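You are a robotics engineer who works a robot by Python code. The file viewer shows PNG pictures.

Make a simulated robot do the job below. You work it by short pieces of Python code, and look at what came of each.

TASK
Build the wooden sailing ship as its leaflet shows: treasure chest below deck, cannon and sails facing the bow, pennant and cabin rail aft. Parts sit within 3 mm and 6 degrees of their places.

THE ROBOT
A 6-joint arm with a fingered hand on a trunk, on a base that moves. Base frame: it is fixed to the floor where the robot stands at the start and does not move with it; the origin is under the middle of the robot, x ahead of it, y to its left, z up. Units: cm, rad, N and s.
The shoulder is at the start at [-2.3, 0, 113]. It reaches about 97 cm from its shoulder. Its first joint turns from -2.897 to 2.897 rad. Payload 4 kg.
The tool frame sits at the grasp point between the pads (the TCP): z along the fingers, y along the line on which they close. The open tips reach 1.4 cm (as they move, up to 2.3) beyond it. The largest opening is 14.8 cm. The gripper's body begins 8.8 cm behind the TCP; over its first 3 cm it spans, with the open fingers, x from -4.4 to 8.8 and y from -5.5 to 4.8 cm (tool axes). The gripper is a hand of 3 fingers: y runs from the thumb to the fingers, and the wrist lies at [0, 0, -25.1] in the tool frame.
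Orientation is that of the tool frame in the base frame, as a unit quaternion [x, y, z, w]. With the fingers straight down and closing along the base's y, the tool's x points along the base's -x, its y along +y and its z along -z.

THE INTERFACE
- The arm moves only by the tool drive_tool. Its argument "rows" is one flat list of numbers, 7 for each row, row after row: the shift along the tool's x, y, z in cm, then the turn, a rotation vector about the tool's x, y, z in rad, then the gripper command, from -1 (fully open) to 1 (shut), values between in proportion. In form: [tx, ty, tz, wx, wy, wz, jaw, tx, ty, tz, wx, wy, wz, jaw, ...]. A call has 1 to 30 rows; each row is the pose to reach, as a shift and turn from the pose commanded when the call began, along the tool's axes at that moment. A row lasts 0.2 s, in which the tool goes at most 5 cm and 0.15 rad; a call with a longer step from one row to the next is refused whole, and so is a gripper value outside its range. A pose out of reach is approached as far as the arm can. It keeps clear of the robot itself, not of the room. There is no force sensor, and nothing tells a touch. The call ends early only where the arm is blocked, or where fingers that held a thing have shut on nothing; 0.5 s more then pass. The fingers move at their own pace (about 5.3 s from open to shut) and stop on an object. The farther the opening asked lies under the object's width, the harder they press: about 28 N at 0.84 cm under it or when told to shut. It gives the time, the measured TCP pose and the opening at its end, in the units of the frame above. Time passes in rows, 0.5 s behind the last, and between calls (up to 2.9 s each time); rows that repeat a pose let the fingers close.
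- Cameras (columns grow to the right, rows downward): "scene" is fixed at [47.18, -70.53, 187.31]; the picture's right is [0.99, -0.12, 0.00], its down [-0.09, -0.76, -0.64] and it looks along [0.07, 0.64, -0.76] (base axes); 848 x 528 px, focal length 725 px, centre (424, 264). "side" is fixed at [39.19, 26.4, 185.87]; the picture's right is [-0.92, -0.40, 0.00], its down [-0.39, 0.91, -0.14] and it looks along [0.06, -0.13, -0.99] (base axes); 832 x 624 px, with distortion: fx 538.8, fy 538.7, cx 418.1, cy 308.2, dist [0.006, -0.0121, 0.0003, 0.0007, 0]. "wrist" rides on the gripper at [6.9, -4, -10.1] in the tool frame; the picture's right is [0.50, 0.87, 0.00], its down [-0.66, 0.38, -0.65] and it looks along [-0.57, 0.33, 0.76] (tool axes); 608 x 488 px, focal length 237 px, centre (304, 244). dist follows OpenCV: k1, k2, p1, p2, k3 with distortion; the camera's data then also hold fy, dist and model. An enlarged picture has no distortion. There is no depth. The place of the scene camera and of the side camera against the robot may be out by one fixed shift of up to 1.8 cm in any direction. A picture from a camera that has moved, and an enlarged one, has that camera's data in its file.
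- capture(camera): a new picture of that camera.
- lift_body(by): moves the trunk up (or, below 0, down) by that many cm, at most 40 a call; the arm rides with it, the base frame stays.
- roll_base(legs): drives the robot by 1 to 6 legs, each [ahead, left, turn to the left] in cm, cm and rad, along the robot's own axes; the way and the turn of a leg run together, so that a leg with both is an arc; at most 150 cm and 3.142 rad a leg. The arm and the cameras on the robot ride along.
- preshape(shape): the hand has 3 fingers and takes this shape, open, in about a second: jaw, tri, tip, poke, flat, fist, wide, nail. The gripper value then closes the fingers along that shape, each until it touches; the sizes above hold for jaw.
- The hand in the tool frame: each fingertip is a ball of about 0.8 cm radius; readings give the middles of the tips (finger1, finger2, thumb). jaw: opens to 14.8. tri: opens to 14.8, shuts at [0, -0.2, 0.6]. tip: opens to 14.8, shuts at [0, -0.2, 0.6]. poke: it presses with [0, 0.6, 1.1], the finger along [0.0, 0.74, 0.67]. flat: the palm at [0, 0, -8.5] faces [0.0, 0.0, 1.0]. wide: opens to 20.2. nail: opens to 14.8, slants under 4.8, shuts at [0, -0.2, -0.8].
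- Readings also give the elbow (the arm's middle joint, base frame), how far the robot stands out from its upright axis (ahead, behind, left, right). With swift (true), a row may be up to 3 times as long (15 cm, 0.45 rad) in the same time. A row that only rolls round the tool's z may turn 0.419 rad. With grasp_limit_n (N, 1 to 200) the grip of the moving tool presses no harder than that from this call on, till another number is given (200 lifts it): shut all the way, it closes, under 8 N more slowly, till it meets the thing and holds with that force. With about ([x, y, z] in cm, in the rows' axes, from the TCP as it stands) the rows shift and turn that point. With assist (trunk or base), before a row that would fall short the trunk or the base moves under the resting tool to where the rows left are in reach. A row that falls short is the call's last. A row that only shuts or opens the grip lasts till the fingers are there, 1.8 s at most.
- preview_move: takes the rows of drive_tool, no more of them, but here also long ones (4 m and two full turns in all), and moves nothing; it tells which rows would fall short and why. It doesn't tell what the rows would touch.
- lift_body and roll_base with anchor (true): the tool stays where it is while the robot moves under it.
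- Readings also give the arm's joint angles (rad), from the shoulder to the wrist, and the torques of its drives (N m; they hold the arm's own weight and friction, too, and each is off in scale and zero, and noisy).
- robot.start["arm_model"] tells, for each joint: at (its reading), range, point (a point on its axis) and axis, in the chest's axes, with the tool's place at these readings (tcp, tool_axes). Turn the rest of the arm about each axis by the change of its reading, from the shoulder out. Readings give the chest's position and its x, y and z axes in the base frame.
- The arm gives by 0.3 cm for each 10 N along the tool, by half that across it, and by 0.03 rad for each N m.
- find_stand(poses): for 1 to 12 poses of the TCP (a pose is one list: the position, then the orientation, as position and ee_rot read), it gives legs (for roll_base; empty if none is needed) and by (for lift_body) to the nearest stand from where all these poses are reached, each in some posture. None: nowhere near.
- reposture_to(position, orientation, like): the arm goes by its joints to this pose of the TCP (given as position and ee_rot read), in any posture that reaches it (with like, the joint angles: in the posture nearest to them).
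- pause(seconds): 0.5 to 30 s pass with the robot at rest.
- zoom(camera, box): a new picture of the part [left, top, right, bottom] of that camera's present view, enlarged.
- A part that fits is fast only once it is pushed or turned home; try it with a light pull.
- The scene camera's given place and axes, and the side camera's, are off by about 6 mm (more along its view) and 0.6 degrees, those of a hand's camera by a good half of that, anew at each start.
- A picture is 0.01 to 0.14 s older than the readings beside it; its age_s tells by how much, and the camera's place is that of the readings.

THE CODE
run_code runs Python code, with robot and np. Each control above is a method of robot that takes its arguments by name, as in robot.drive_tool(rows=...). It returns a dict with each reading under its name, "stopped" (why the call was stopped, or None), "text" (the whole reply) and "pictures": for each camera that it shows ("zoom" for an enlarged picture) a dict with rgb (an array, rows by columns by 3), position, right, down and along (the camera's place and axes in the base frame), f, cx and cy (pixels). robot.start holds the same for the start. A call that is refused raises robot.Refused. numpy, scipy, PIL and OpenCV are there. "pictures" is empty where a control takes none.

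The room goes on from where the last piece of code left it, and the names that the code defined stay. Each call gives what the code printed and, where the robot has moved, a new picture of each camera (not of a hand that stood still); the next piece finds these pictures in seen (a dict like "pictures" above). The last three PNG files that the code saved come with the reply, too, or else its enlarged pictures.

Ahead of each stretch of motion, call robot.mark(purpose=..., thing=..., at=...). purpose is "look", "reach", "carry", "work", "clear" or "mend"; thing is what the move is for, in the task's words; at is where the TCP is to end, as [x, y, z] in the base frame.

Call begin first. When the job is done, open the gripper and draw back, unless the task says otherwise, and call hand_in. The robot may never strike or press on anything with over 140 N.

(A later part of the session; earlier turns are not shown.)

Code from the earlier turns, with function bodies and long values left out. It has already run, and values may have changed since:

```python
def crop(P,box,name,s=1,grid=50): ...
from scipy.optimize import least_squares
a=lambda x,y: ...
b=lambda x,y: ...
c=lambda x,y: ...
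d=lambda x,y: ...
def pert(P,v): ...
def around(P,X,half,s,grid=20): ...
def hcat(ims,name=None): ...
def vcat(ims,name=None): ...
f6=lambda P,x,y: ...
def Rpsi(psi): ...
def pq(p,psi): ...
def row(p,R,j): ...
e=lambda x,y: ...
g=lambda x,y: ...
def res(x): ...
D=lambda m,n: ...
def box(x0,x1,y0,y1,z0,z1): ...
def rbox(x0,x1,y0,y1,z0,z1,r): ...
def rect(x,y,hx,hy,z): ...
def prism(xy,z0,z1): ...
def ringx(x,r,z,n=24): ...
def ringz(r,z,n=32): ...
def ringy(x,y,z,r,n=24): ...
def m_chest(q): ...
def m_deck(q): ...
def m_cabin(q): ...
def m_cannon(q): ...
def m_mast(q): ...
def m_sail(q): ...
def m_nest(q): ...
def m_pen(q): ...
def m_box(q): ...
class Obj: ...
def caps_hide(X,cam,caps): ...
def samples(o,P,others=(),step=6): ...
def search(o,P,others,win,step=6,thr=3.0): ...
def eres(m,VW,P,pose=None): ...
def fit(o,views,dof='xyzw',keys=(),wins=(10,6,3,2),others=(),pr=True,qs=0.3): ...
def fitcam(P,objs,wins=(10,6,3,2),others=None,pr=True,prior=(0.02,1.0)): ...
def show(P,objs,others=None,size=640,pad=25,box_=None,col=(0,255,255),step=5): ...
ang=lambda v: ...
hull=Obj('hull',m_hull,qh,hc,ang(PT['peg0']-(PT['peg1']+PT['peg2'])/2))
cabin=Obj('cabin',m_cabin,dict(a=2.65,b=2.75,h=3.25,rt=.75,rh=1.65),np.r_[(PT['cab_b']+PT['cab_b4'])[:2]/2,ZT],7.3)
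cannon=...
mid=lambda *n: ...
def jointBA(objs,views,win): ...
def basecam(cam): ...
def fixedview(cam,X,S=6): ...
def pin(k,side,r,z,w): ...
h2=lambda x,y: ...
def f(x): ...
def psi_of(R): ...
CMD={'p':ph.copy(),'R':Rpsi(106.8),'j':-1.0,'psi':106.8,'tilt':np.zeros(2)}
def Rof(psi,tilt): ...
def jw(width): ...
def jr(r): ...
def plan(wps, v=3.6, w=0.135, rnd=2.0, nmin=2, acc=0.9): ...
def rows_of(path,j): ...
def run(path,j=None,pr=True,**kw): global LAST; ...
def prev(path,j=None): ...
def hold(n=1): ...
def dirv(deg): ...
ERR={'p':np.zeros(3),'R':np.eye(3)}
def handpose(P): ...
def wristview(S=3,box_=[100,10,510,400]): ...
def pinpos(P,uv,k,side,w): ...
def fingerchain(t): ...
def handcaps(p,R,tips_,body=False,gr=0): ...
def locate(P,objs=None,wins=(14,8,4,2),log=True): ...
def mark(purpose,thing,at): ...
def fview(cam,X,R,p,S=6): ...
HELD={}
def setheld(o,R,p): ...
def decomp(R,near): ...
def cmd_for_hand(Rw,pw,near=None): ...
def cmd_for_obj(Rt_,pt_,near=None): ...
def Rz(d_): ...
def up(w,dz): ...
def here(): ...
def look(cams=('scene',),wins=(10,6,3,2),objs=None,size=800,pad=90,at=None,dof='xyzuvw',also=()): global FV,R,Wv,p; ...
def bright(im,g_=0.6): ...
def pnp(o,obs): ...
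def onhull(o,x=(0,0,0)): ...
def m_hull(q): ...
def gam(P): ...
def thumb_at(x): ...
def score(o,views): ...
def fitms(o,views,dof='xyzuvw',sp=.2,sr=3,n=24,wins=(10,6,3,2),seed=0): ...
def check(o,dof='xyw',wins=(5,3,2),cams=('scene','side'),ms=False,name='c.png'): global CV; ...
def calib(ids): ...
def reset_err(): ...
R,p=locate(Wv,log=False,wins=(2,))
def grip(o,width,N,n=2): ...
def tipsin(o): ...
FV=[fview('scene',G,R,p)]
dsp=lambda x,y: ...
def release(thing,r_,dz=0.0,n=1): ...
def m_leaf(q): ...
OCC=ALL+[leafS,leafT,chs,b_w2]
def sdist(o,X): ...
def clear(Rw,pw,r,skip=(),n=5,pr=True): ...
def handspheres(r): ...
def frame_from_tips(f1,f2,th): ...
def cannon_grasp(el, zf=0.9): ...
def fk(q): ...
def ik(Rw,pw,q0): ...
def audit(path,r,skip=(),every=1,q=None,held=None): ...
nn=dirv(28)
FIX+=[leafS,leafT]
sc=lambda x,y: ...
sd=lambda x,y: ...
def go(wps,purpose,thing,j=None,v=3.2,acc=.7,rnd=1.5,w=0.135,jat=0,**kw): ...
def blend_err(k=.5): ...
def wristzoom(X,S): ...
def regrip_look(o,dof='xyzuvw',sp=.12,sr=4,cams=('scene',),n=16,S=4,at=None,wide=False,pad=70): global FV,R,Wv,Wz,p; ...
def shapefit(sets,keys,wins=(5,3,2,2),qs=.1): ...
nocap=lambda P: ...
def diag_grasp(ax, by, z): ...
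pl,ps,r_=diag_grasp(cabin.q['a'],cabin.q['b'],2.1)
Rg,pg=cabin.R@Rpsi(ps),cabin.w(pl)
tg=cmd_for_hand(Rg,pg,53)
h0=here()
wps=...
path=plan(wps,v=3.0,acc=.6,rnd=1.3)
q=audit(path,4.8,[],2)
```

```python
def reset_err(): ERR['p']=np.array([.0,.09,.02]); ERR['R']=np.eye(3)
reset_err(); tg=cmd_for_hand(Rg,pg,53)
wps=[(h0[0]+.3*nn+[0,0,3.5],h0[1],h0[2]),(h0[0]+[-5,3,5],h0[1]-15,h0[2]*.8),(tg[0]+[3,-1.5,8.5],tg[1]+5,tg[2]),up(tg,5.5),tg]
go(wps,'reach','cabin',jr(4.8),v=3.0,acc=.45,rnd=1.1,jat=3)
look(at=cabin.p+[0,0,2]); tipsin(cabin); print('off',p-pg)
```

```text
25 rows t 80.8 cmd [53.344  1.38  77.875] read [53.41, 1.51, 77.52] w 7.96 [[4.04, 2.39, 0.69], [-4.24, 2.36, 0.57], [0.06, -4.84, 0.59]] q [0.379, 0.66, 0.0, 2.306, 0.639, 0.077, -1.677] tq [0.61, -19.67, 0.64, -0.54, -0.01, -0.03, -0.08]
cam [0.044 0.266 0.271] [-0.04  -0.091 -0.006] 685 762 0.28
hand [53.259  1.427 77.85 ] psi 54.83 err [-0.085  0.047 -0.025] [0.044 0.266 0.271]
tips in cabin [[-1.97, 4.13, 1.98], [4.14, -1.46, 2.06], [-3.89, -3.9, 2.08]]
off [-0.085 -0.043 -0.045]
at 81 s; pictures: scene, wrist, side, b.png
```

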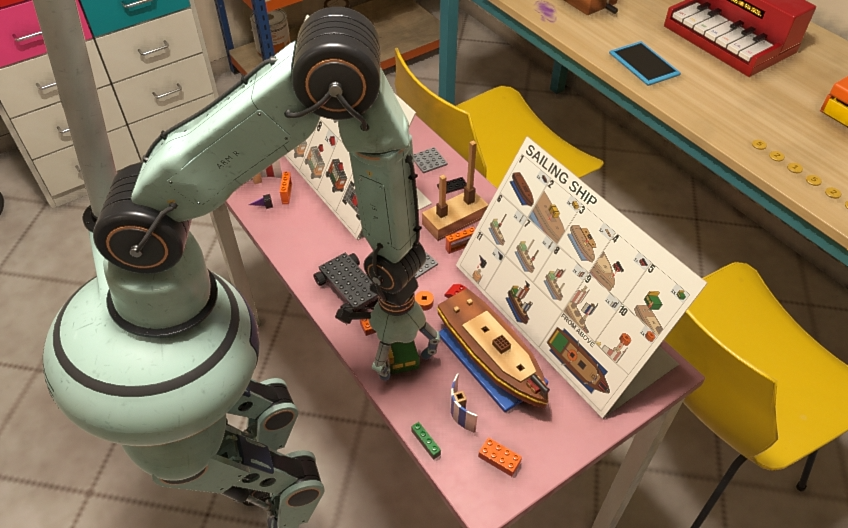

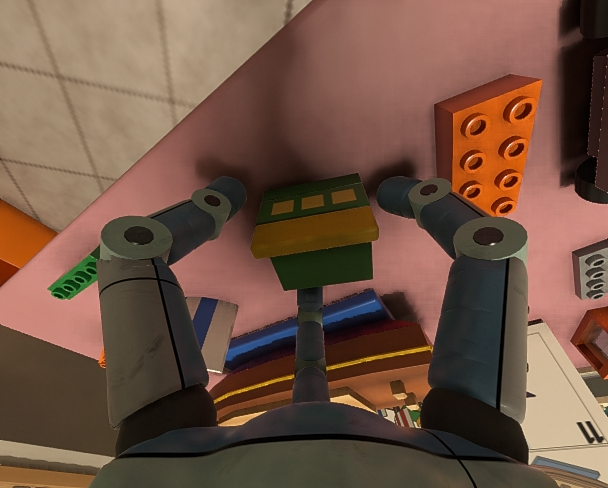

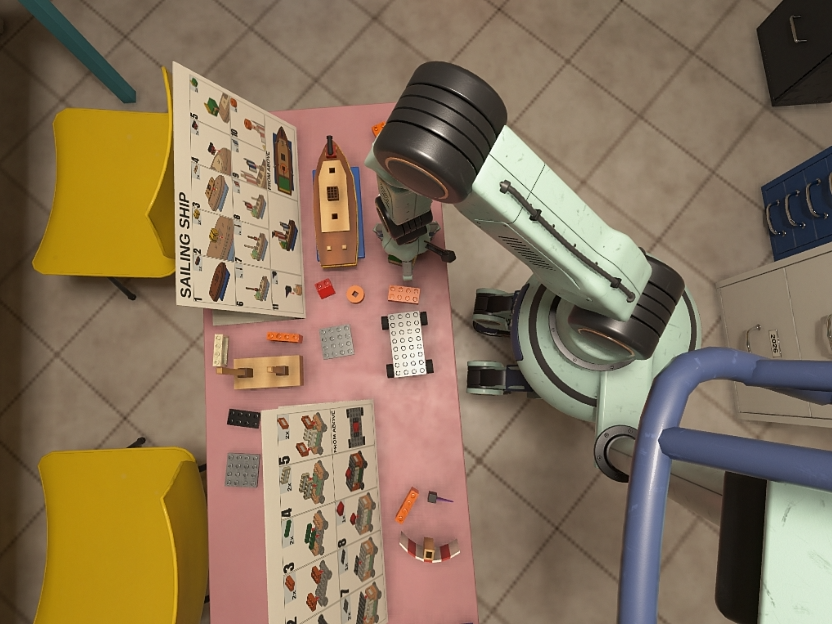

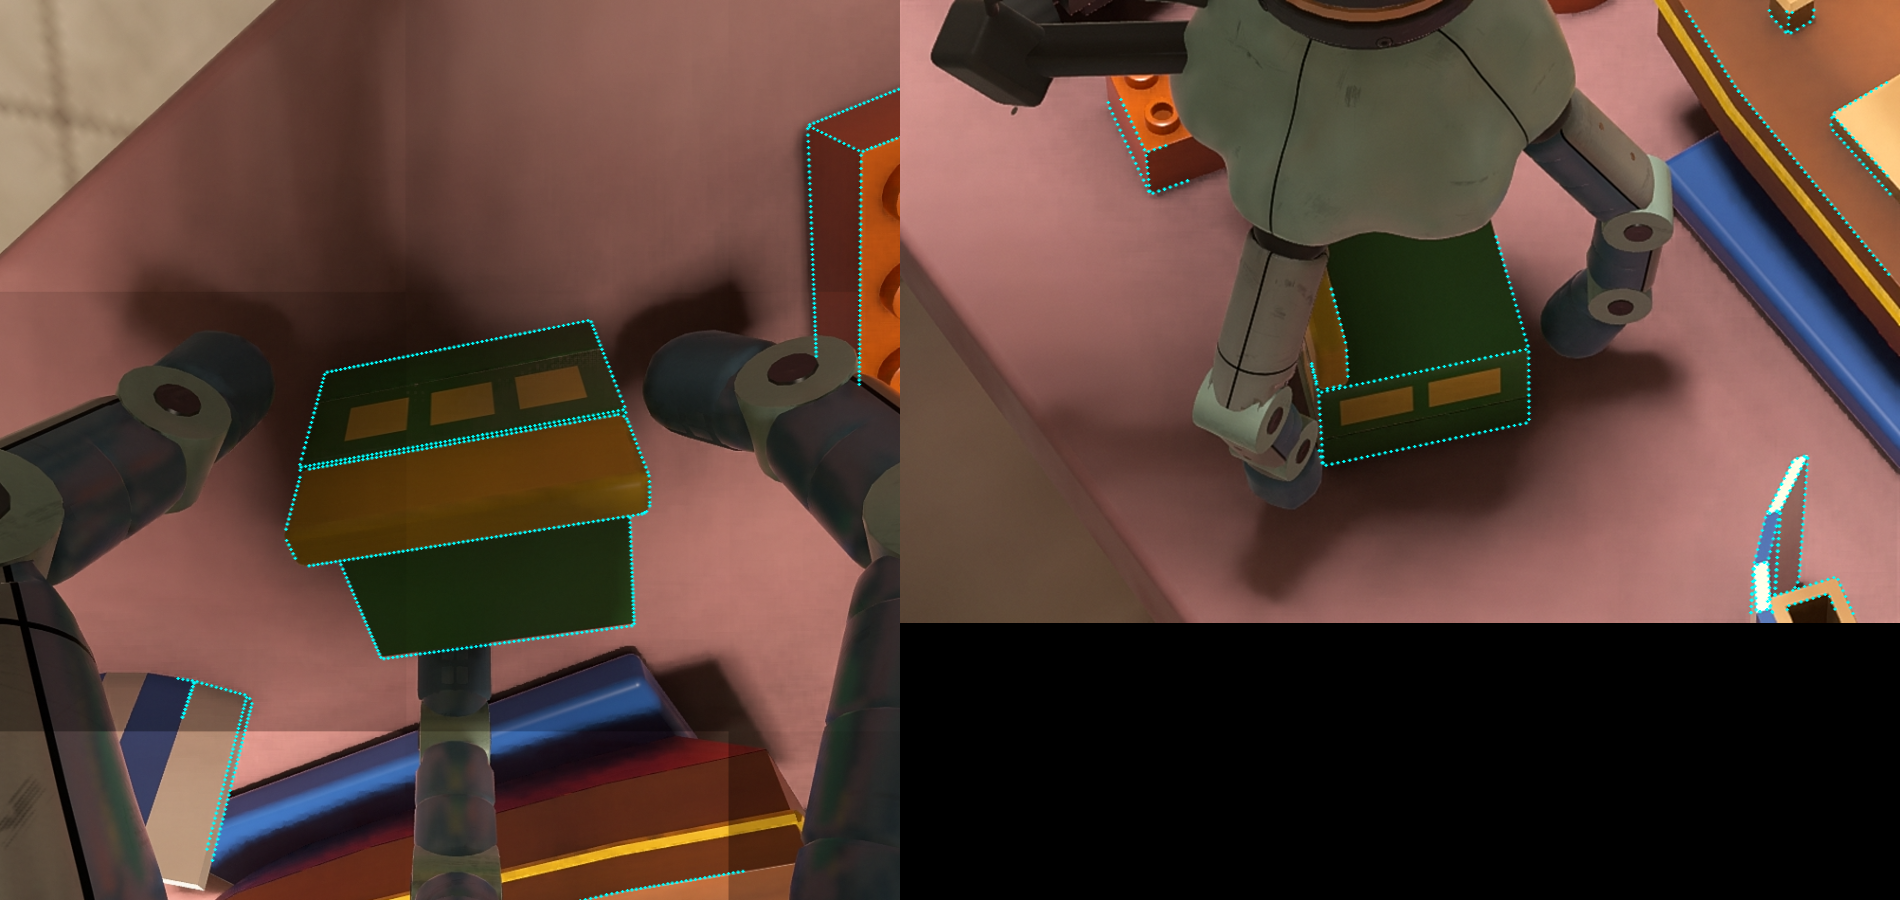

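```python
grip(cabin,5.6,10)
go([(CMD['p']+[.3,0,3],CMD['psi'],CMD['tilt'])],'carry','cabin',v=1,acc=.35)
regrip_look(cabin,S=2.6,n=12,sp=.1,sr=2)
```

```text
in hand [-0.204  0.664  2.653] [-47.74  -0.26  -0.08]
2 rows t 82.3 cmd [53.344  1.38  77.875] read [53.43, 1.51, 77.53] w 5.8 [[2.74, 1.55, 0.42], [-3.19, 2.03, 0.55], [0.03, -3.6, 0.52]] q [0.379, 0.658, 0.0, 2.306, 0.639, 0.075, -1.677] tq [0.86, -19.37, 0.64, -0.9, 0.02, 0.0, -0.08]
6 rows t 84.0 cmd [53.644  1.38  80.875] read [53.72, 1.52, 80.8] w 5.72 [[2.54, 1.59, 0.53], [-3.32, 1.8, 0.68], [-0.03, -3.65, 0.58]] q [0.384, 0.569, 0.0, 2.32, 0.332, 0.143, -1.372] tq [0.61, -18.16, 0.77, -1.28, -0.02, 0.01, -0.13]
cam [-0.139 -0.105 -0.104] [0.019 0.03  0.021] 816 844 0.23
hand [53.596  1.417 80.888] psi 54.72 err [-0.048  0.037  0.013] [-0.095  0.161  0.166]
scores [0.11 0.11 0.11 0.09 0.09 0.09 0.08 0.08]
cabin [54.331  1.651 78.483] [ 9.99 -1.02 -7.13] {} [(82, 303, 0.43), (36, 101, 0.62)]
in hand [-0.468  0.623  2.402] [-44.73  -1.2   -7.06]
tips in cabin [[-1.39, 2.56, 2.23], [2.88, -1.39, 1.5], [-3.3, -2.91, 1.55]]
cabin on hull [-11.149 -12.911  -2.879] [72.   -1.02 -7.13]
at 84 s; pictures: scene, wrist, side, b.png
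```

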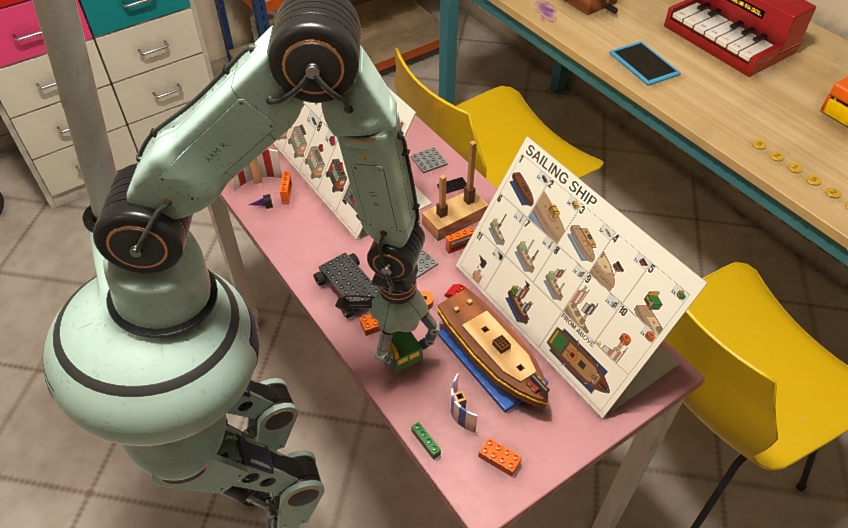

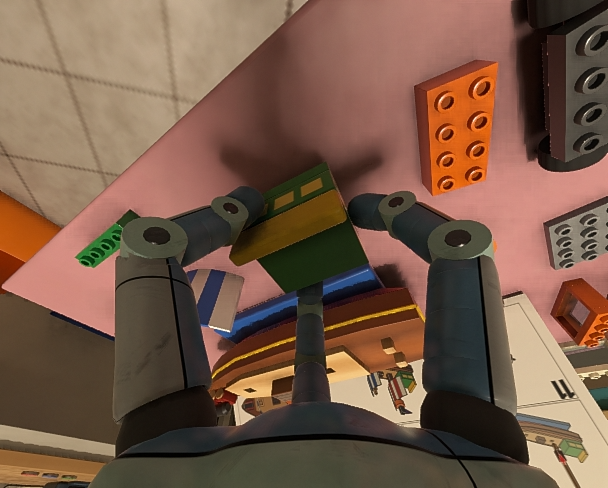

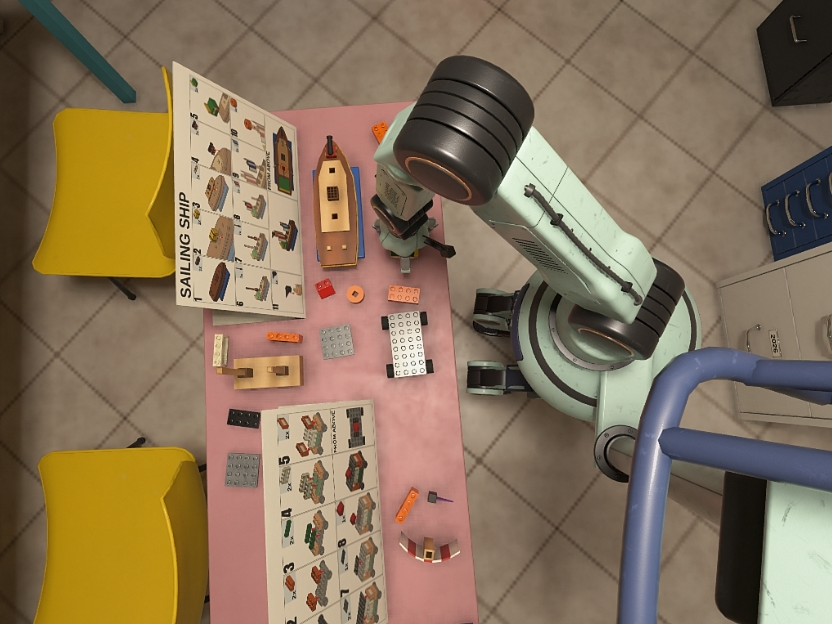

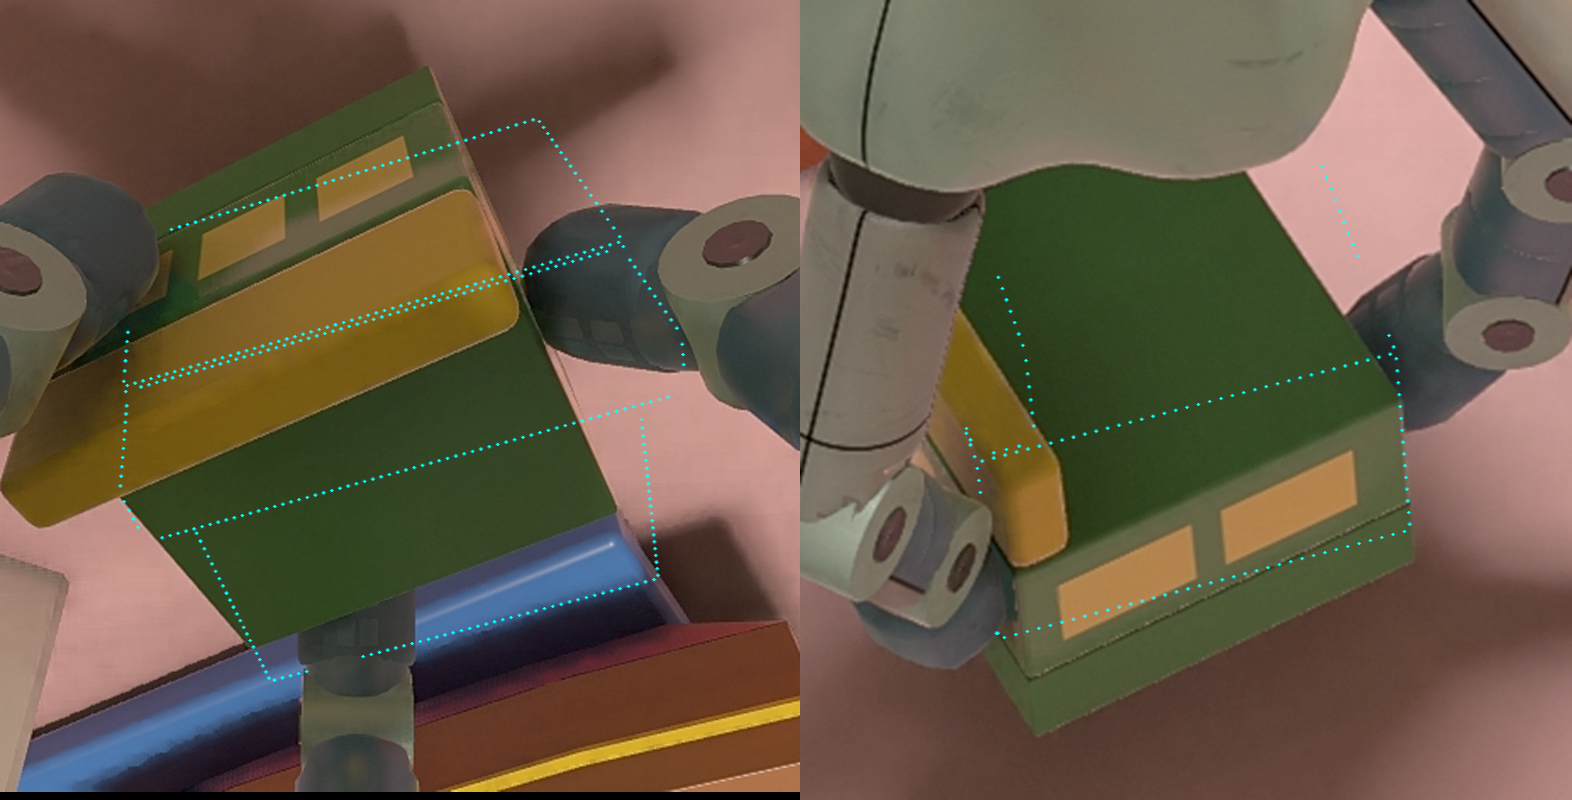

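```python
hcat([bright(crop(Wz,[0,0,608,488],None,1.5,50)),bright(crop(FV[0],[280,120,580,420],None,3,20))],'a.png');
```

```text
at 84 s; pictures: a.png
```

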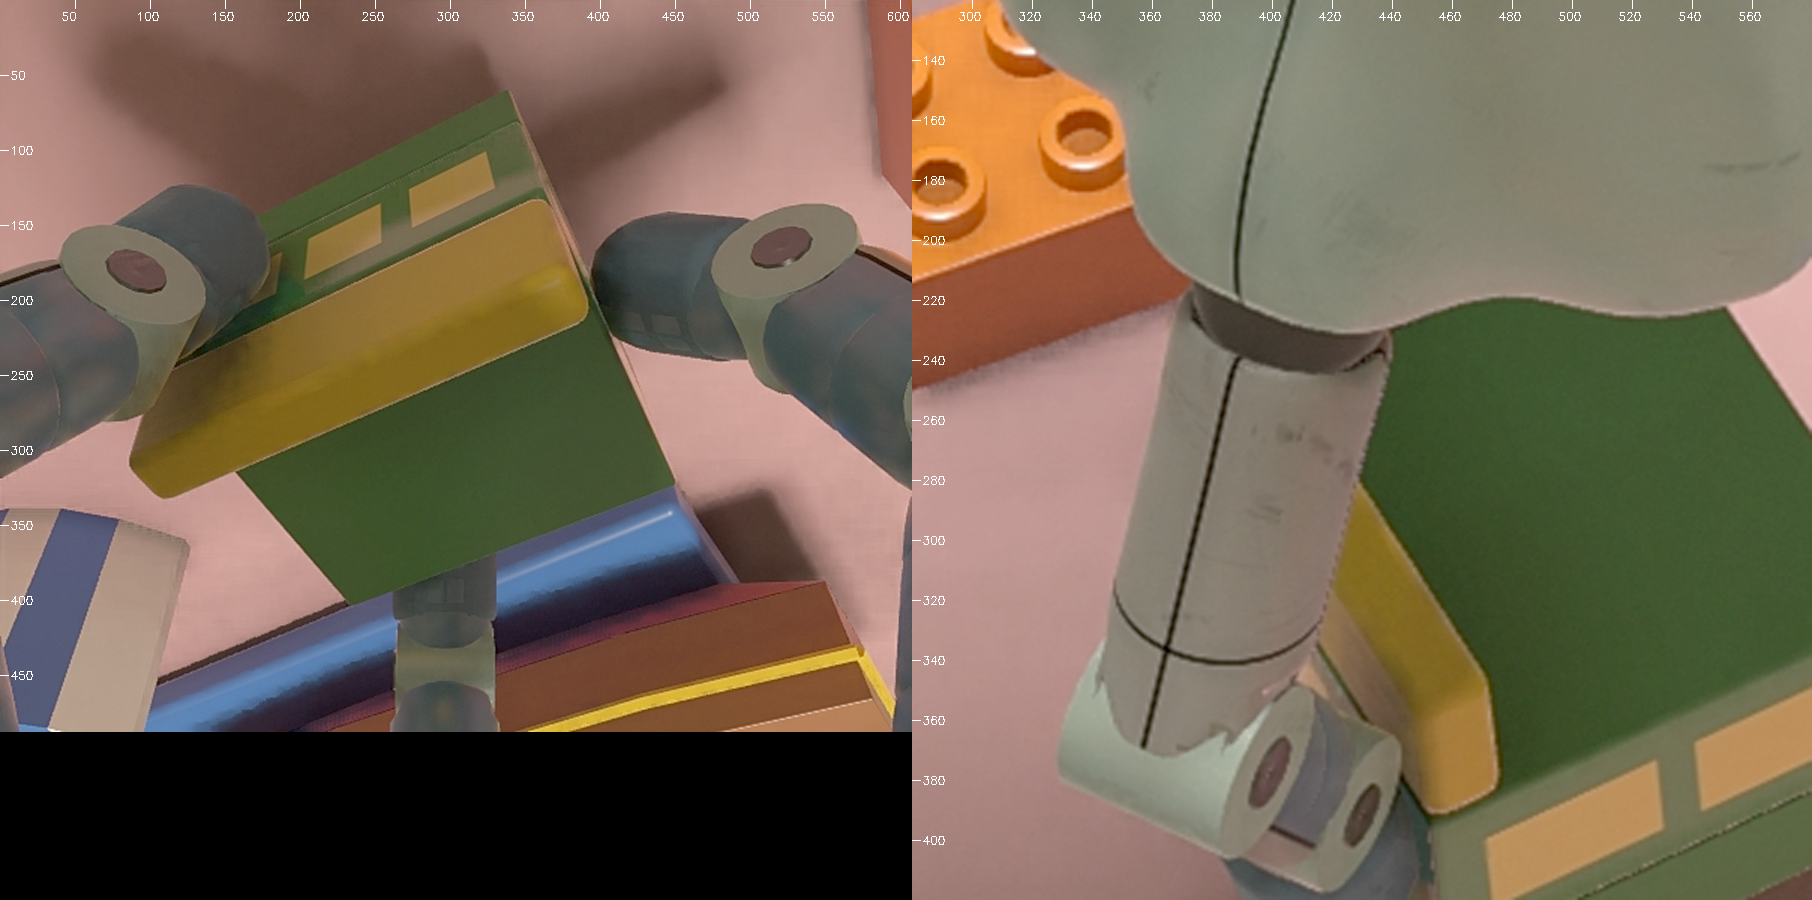

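```python
qa,qb,qh_=cabin.q['a'],cabin.q['b'],cabin.q['h']
pnp(cabin,[(Wz,[-qa,qb,0],(509/1.5,91/1.5)),(Wz,[qa,qb,qh_],(675/1.5,483/1.5)),(Wz,[qa,-qb,qh_],(350/1.5,606/1.5)),(Wz,[-qa,qb,qh_],(545/1.5,192/1.5)),(FV[0],[-qa,-qb,qh_],(453,394))])
fit(cabin,[Wz]+FV,'xyzuvw',wins=(8,5,3,2),others=OCC); setheld(cabin,R,p); tipsin(cabin)
hcat([bright(show(P,[cabin],OCC,800,50),.7) for P in [Wz]+FV],'b.png');
```

```text
[-0.8 -0.5 -0.8  1.5  0.9 -0.5  0.6 -0.6  0.3 -0.1]
cabin [53.978  0.887 78.031] [21.15 -0.45 -4.28] {} [(277, 317, 0.41), (118, 120, 0.68)]
in hand [-0.622 -0.203  2.856] [-33.58  -0.64  -4.25]
tips in cabin [[-0.23, 3.44, 2.59], [3.19, -1.3, 2.05], [-3.17, -1.58, 2.2]]
at 84 s; pictures: b.png
```

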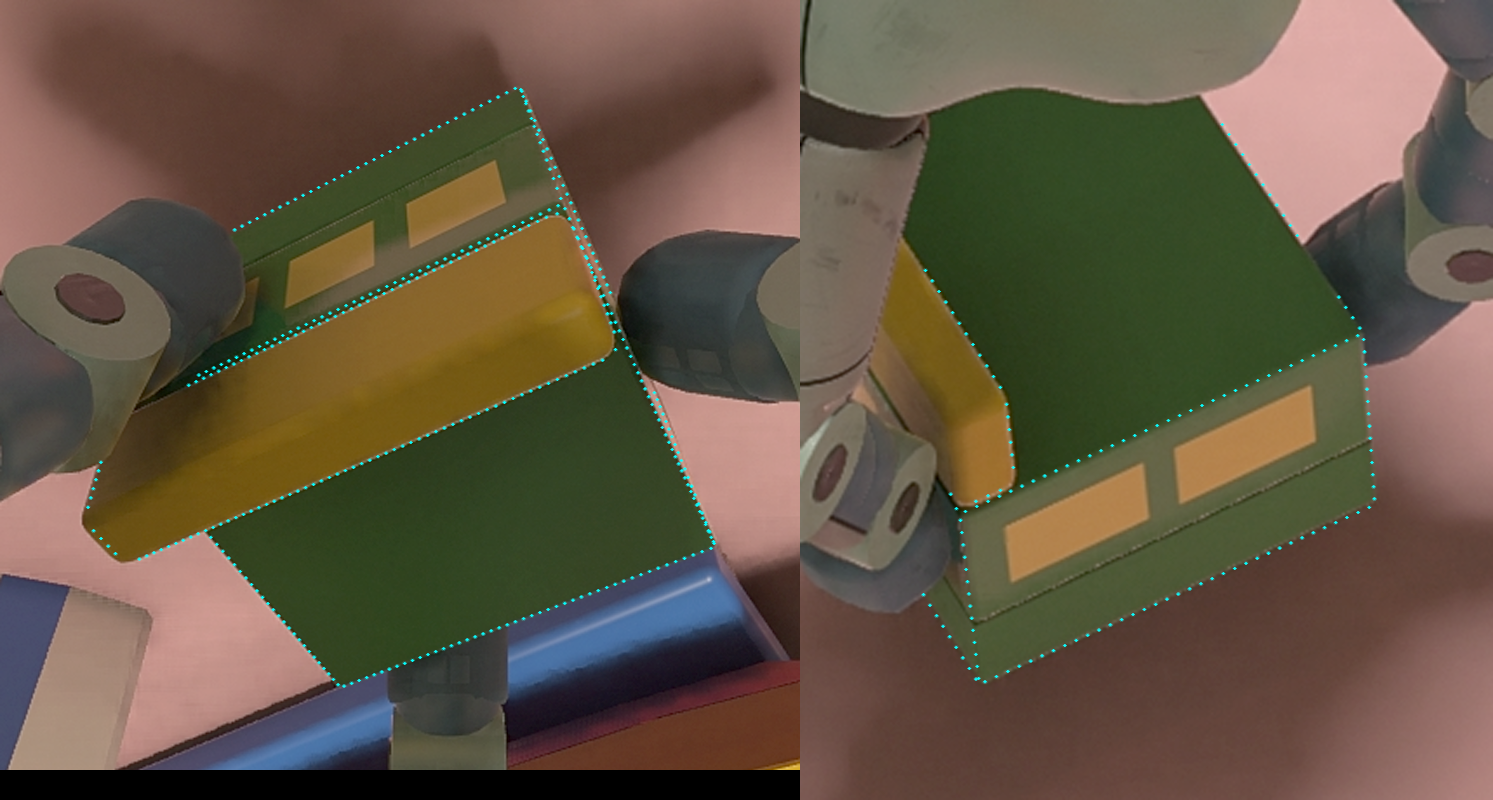

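```python
LAST=robot.pause(seconds=1.5); print(LAST['width'],LAST['fingertips'])
regrip_look(cabin,S=2.6,n=12,sp=.1,sr=2)
```

```text
5.72 [[2.59, 1.54, 0.39], [-3.32, 1.8, 0.68], [-0.03, -3.65, 0.58]]
cam [ 0.004 -0.004  0.029] [ 0.004 -0.003 -0.008] 819 845 0.23
hand [53.6    1.419 80.88 ] psi 54.75 err [-0.044  0.039  0.005] [-0.091  0.157  0.195]
scores [0.62 0.62 0.59 0.59 0.59 0.59 0.59 0.59]
cabin [54.     0.855 77.977] [21.83 -0.49 -5.68] {} [(264, 311, 0.38), (121, 123, 0.28)]
in hand [-0.656 -0.222  2.903] [-32.92  -0.67  -5.65]
tips in cabin [[-0.26, 3.42, 2.87], [3.17, -1.35, 2.06], [-3.19, -1.56, 2.22]]
cabin on hull [-10.601 -13.577  -3.385] [83.84 -0.49 -5.68]
at 86 s; pictures: scene, wrist, side, b.png
```

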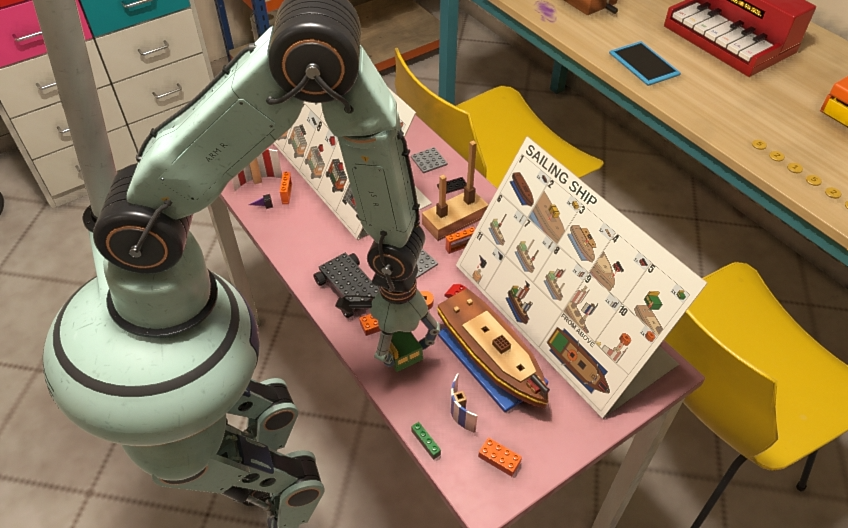

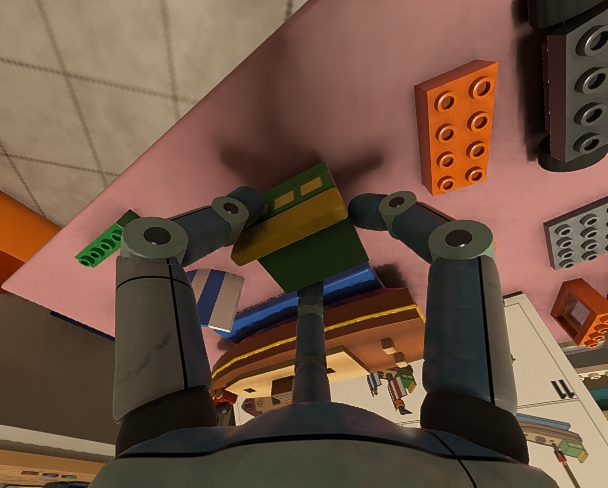

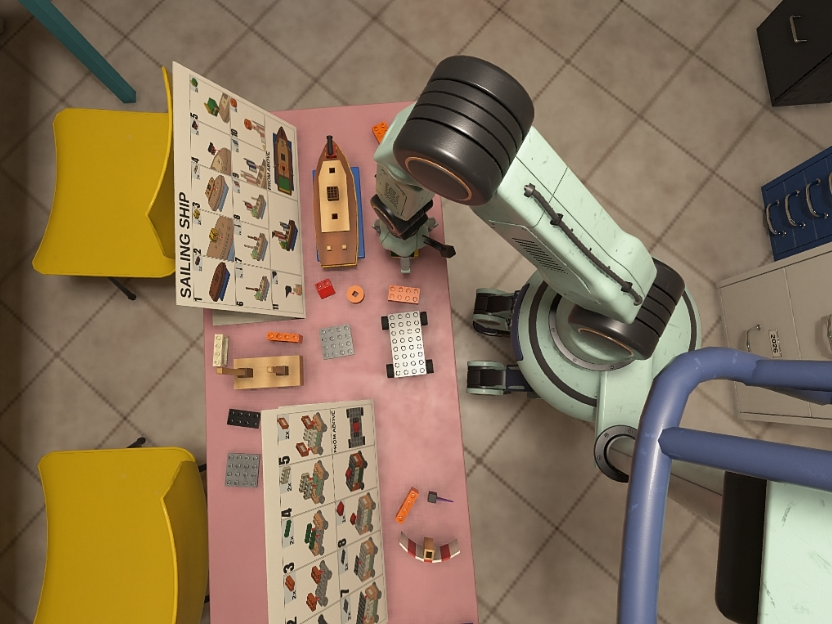

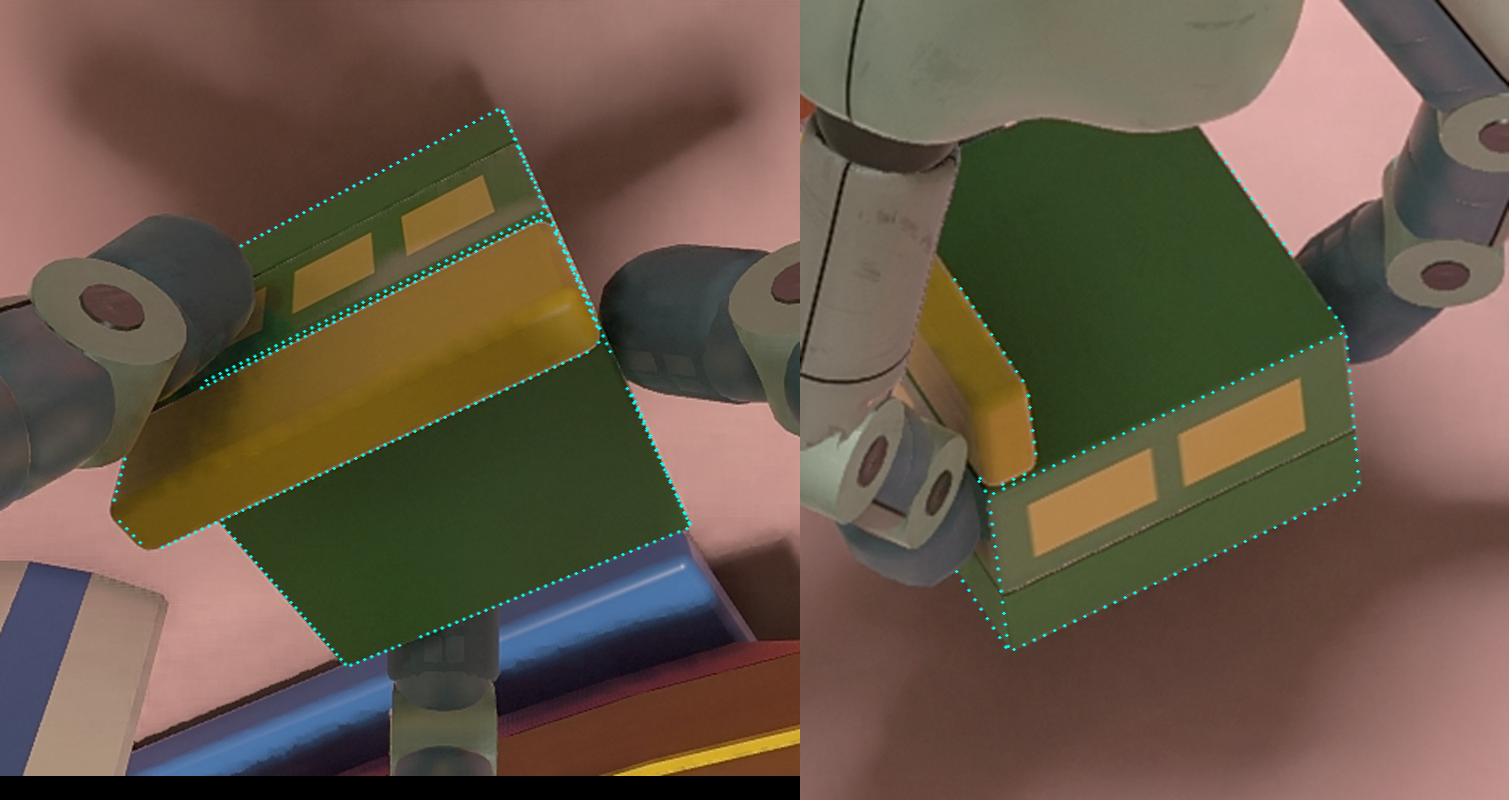

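```python
go([(CMD['p']+[0,0,-3.02],CMD['psi'],CMD['tilt'])],'mend','cabin',v=1,acc=.3)
run(hold(4),jw(4.0),grasp_limit_n=12)
HELD['R']=R.T@Rz(21.8); HELD['p']=np.array([-.55,-.1,2.66])
regrip_look(cabin,S=2.6,n=40,sp=.3,sr=2,dof='xyw'); fit(cabin,[Wz]+FV,'xyzuvw',wins=(5,3,2),others=OCC); setheld(cabin,R,p); tipsin(cabin)
```

```text
7 rows t 87.4 cmd [53.644  1.38  77.855] read [53.75, 1.43, 77.72] w 5.77 [[2.63, 1.57, 0.41], [-3.3, 1.97, 0.61], [-0.03, -3.65, 0.58]] q [0.379, 0.66, 0.0, 2.297, 0.583, 0.082, -1.621] tq [0.73, -19.27, 0.82, -0.52, -0.13, -0.06, -0.06]
4 rows t 88.4 cmd [53.644  1.38  77.855] read [53.78, 1.42, 77.69] w 5.75 [[2.52, 1.48, 0.42], [-3.34, 1.89, 0.55], [-0.03, -3.65, 0.58]] q [0.379, 0.66, 0.0, 2.297, 0.59, 0.082, -1.627] tq [0.89, -19.24, 0.48, -0.49, -0.06, 0.0, -0.02]
cam [-0.053  0.001 -0.003] [-0.013  0.029  0.022] 467 475 0.21
hand [53.588  1.439 77.883] psi 54.75 err [-0.057  0.059  0.028] [-0.143  0.158  0.192]
scores [0.54 0.54 0.54 0.54 0.54 0.54 0.54 0.54]
cabin [53.853  1.035 75.223] [21.79  0.02 -0.05] {} [(250, 314, 0.21), (101, 120, 0.84)]
in hand [-0.452 -0.167  2.66 ] [-32.96  -0.18   0.03]
tips in cabin [[-0.23, 3.39, 2.24], [3.3, -1.3, 2.1], [-3.15, -1.54, 2.09]]
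cabin on hull [-10.829 -13.622  -6.139] [83.79  0.02 -0.05]
cabin [53.918  1.057 75.159] [21.73 -0.28  0.04] {} [(271, 314, 0.37), (120, 120, 0.3)]
in hand [-0.493 -0.111  2.724] [-33.02  -0.48   0.12]
tips in cabin [[-0.29, 3.4, 2.3], [3.25, -1.29, 2.15], [-3.2, -1.54, 2.17]]
at 88 s; pictures: scene, wrist, side, b.png
```

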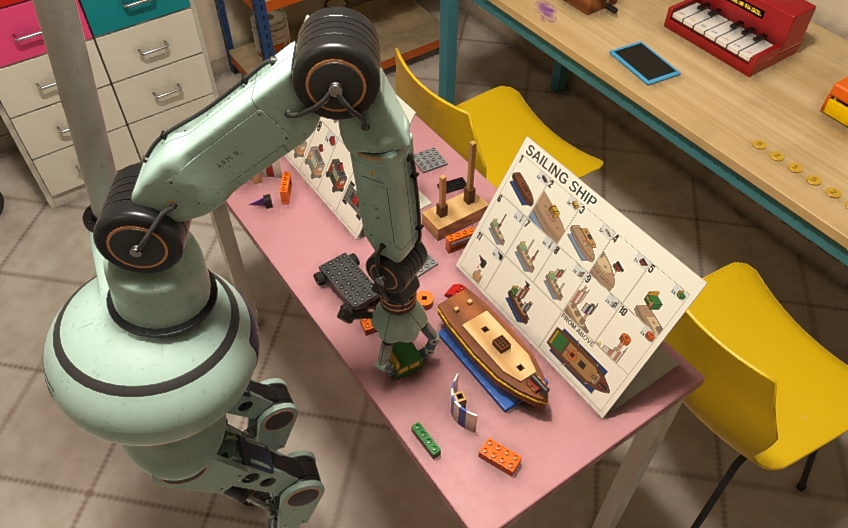

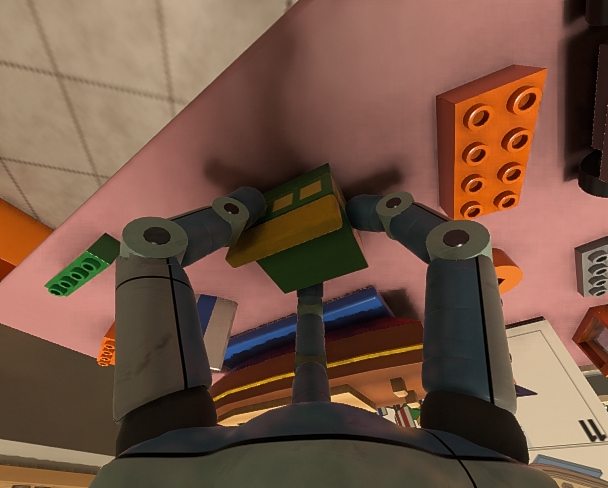

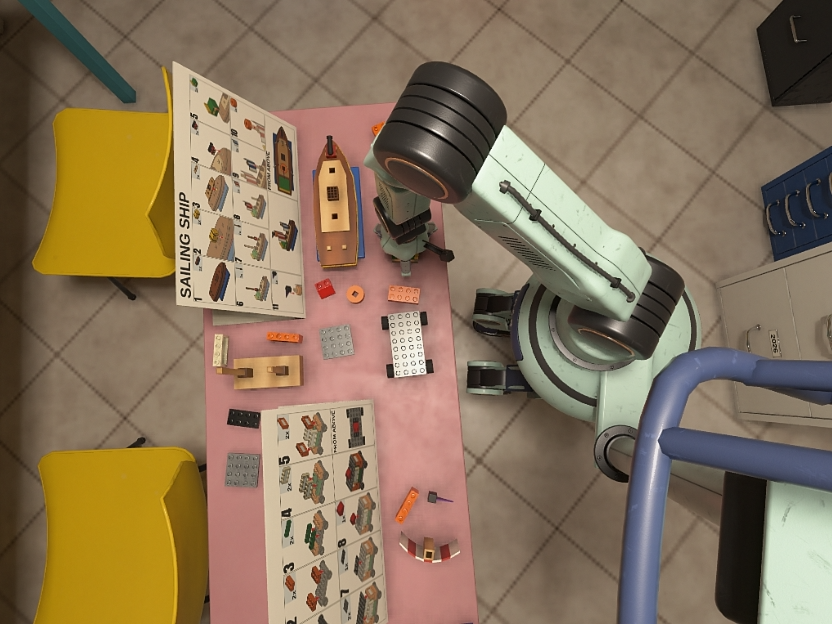

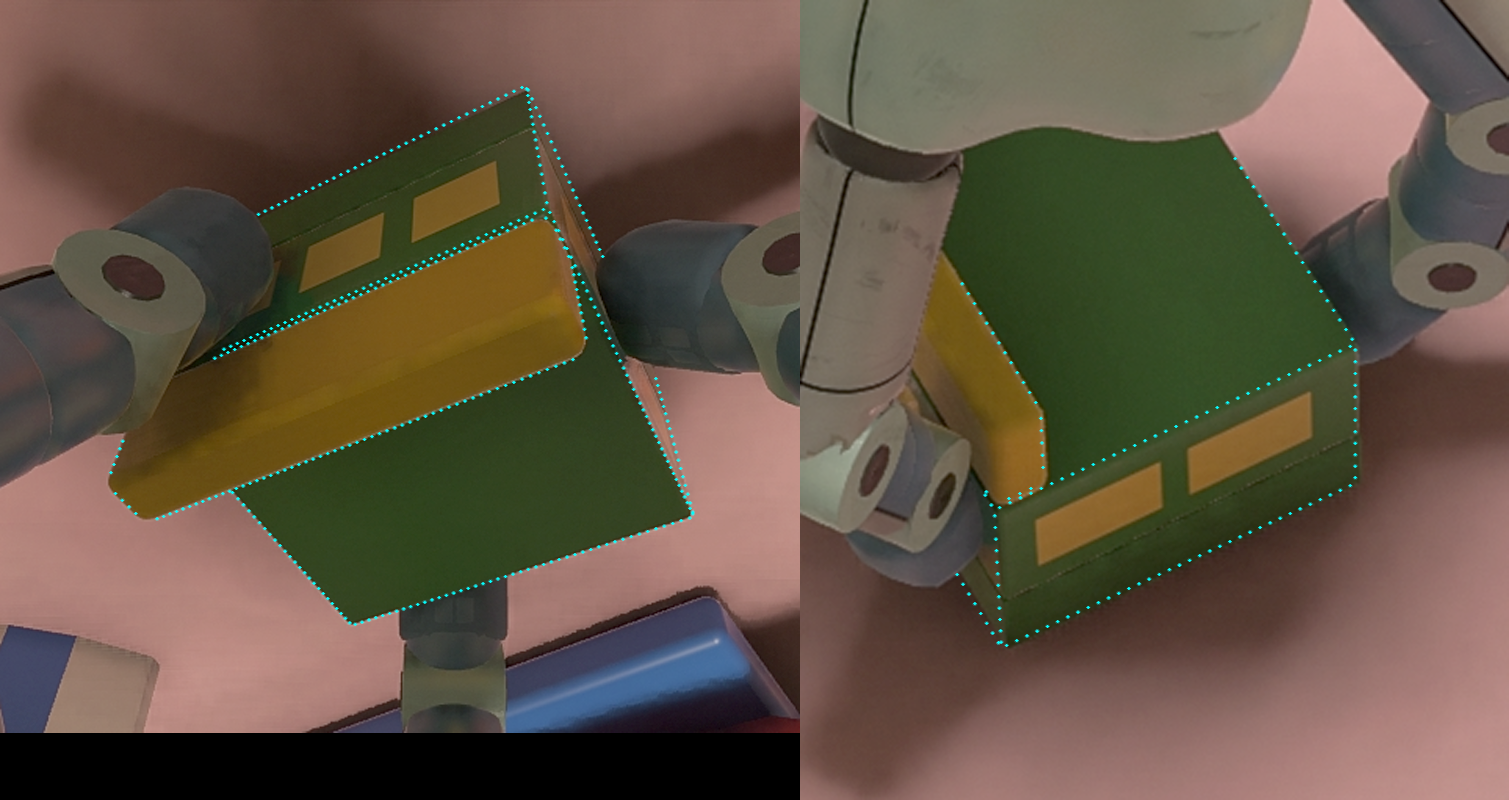

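```python
go([(CMD['p']+[.5,0,4],CMD['psi'],CMD['tilt'])],'carry','cabin',v=1.5,acc=.45)
regrip_look(cabin,S=2.6,n=20,sp=.1,sr=2)
```

```text
6 rows t 90.0 cmd [54.144  1.38  81.855] read [54.36, 1.38, 81.62] w 5.75 [[2.52, 1.48, 0.42], [-3.34, 1.89, 0.55], [0.04, -3.76, 0.58]] q [0.384, 0.545, 0.0, 2.309, 0.267, 0.176, -1.307] tq [0.43, -18.32, 0.74, -1.32, 0.04, -0.02, -0.07]
cam [ 0.047 -0.031 -0.032] [ 0.035 -0.013 -0.039] 883 898 0.26
hand [54.127  1.43  81.849] psi 54.72 err [-0.017  0.05  -0.006] [-0.096  0.127  0.16 ]
scores [0.58 0.58 0.58 0.58 0.58 0.58 0.58 0.58]
cabin [54.486  1.072 79.095] [21.69 -0.38  0.24] {} [(308, 321, 0.33), (137, 138, 0.48)]
in hand [-0.502 -0.078  2.753] [-33.03  -0.53   0.28]
tips in cabin [[-0.32, 3.39, 2.32], [3.22, -1.3, 2.18], [-3.36, -1.54, 2.21]]
cabin on hull [-10.564 -13.046  -2.267] [83.69 -0.38  0.24]
at 90 s; pictures: scene, wrist, side, b.png
```

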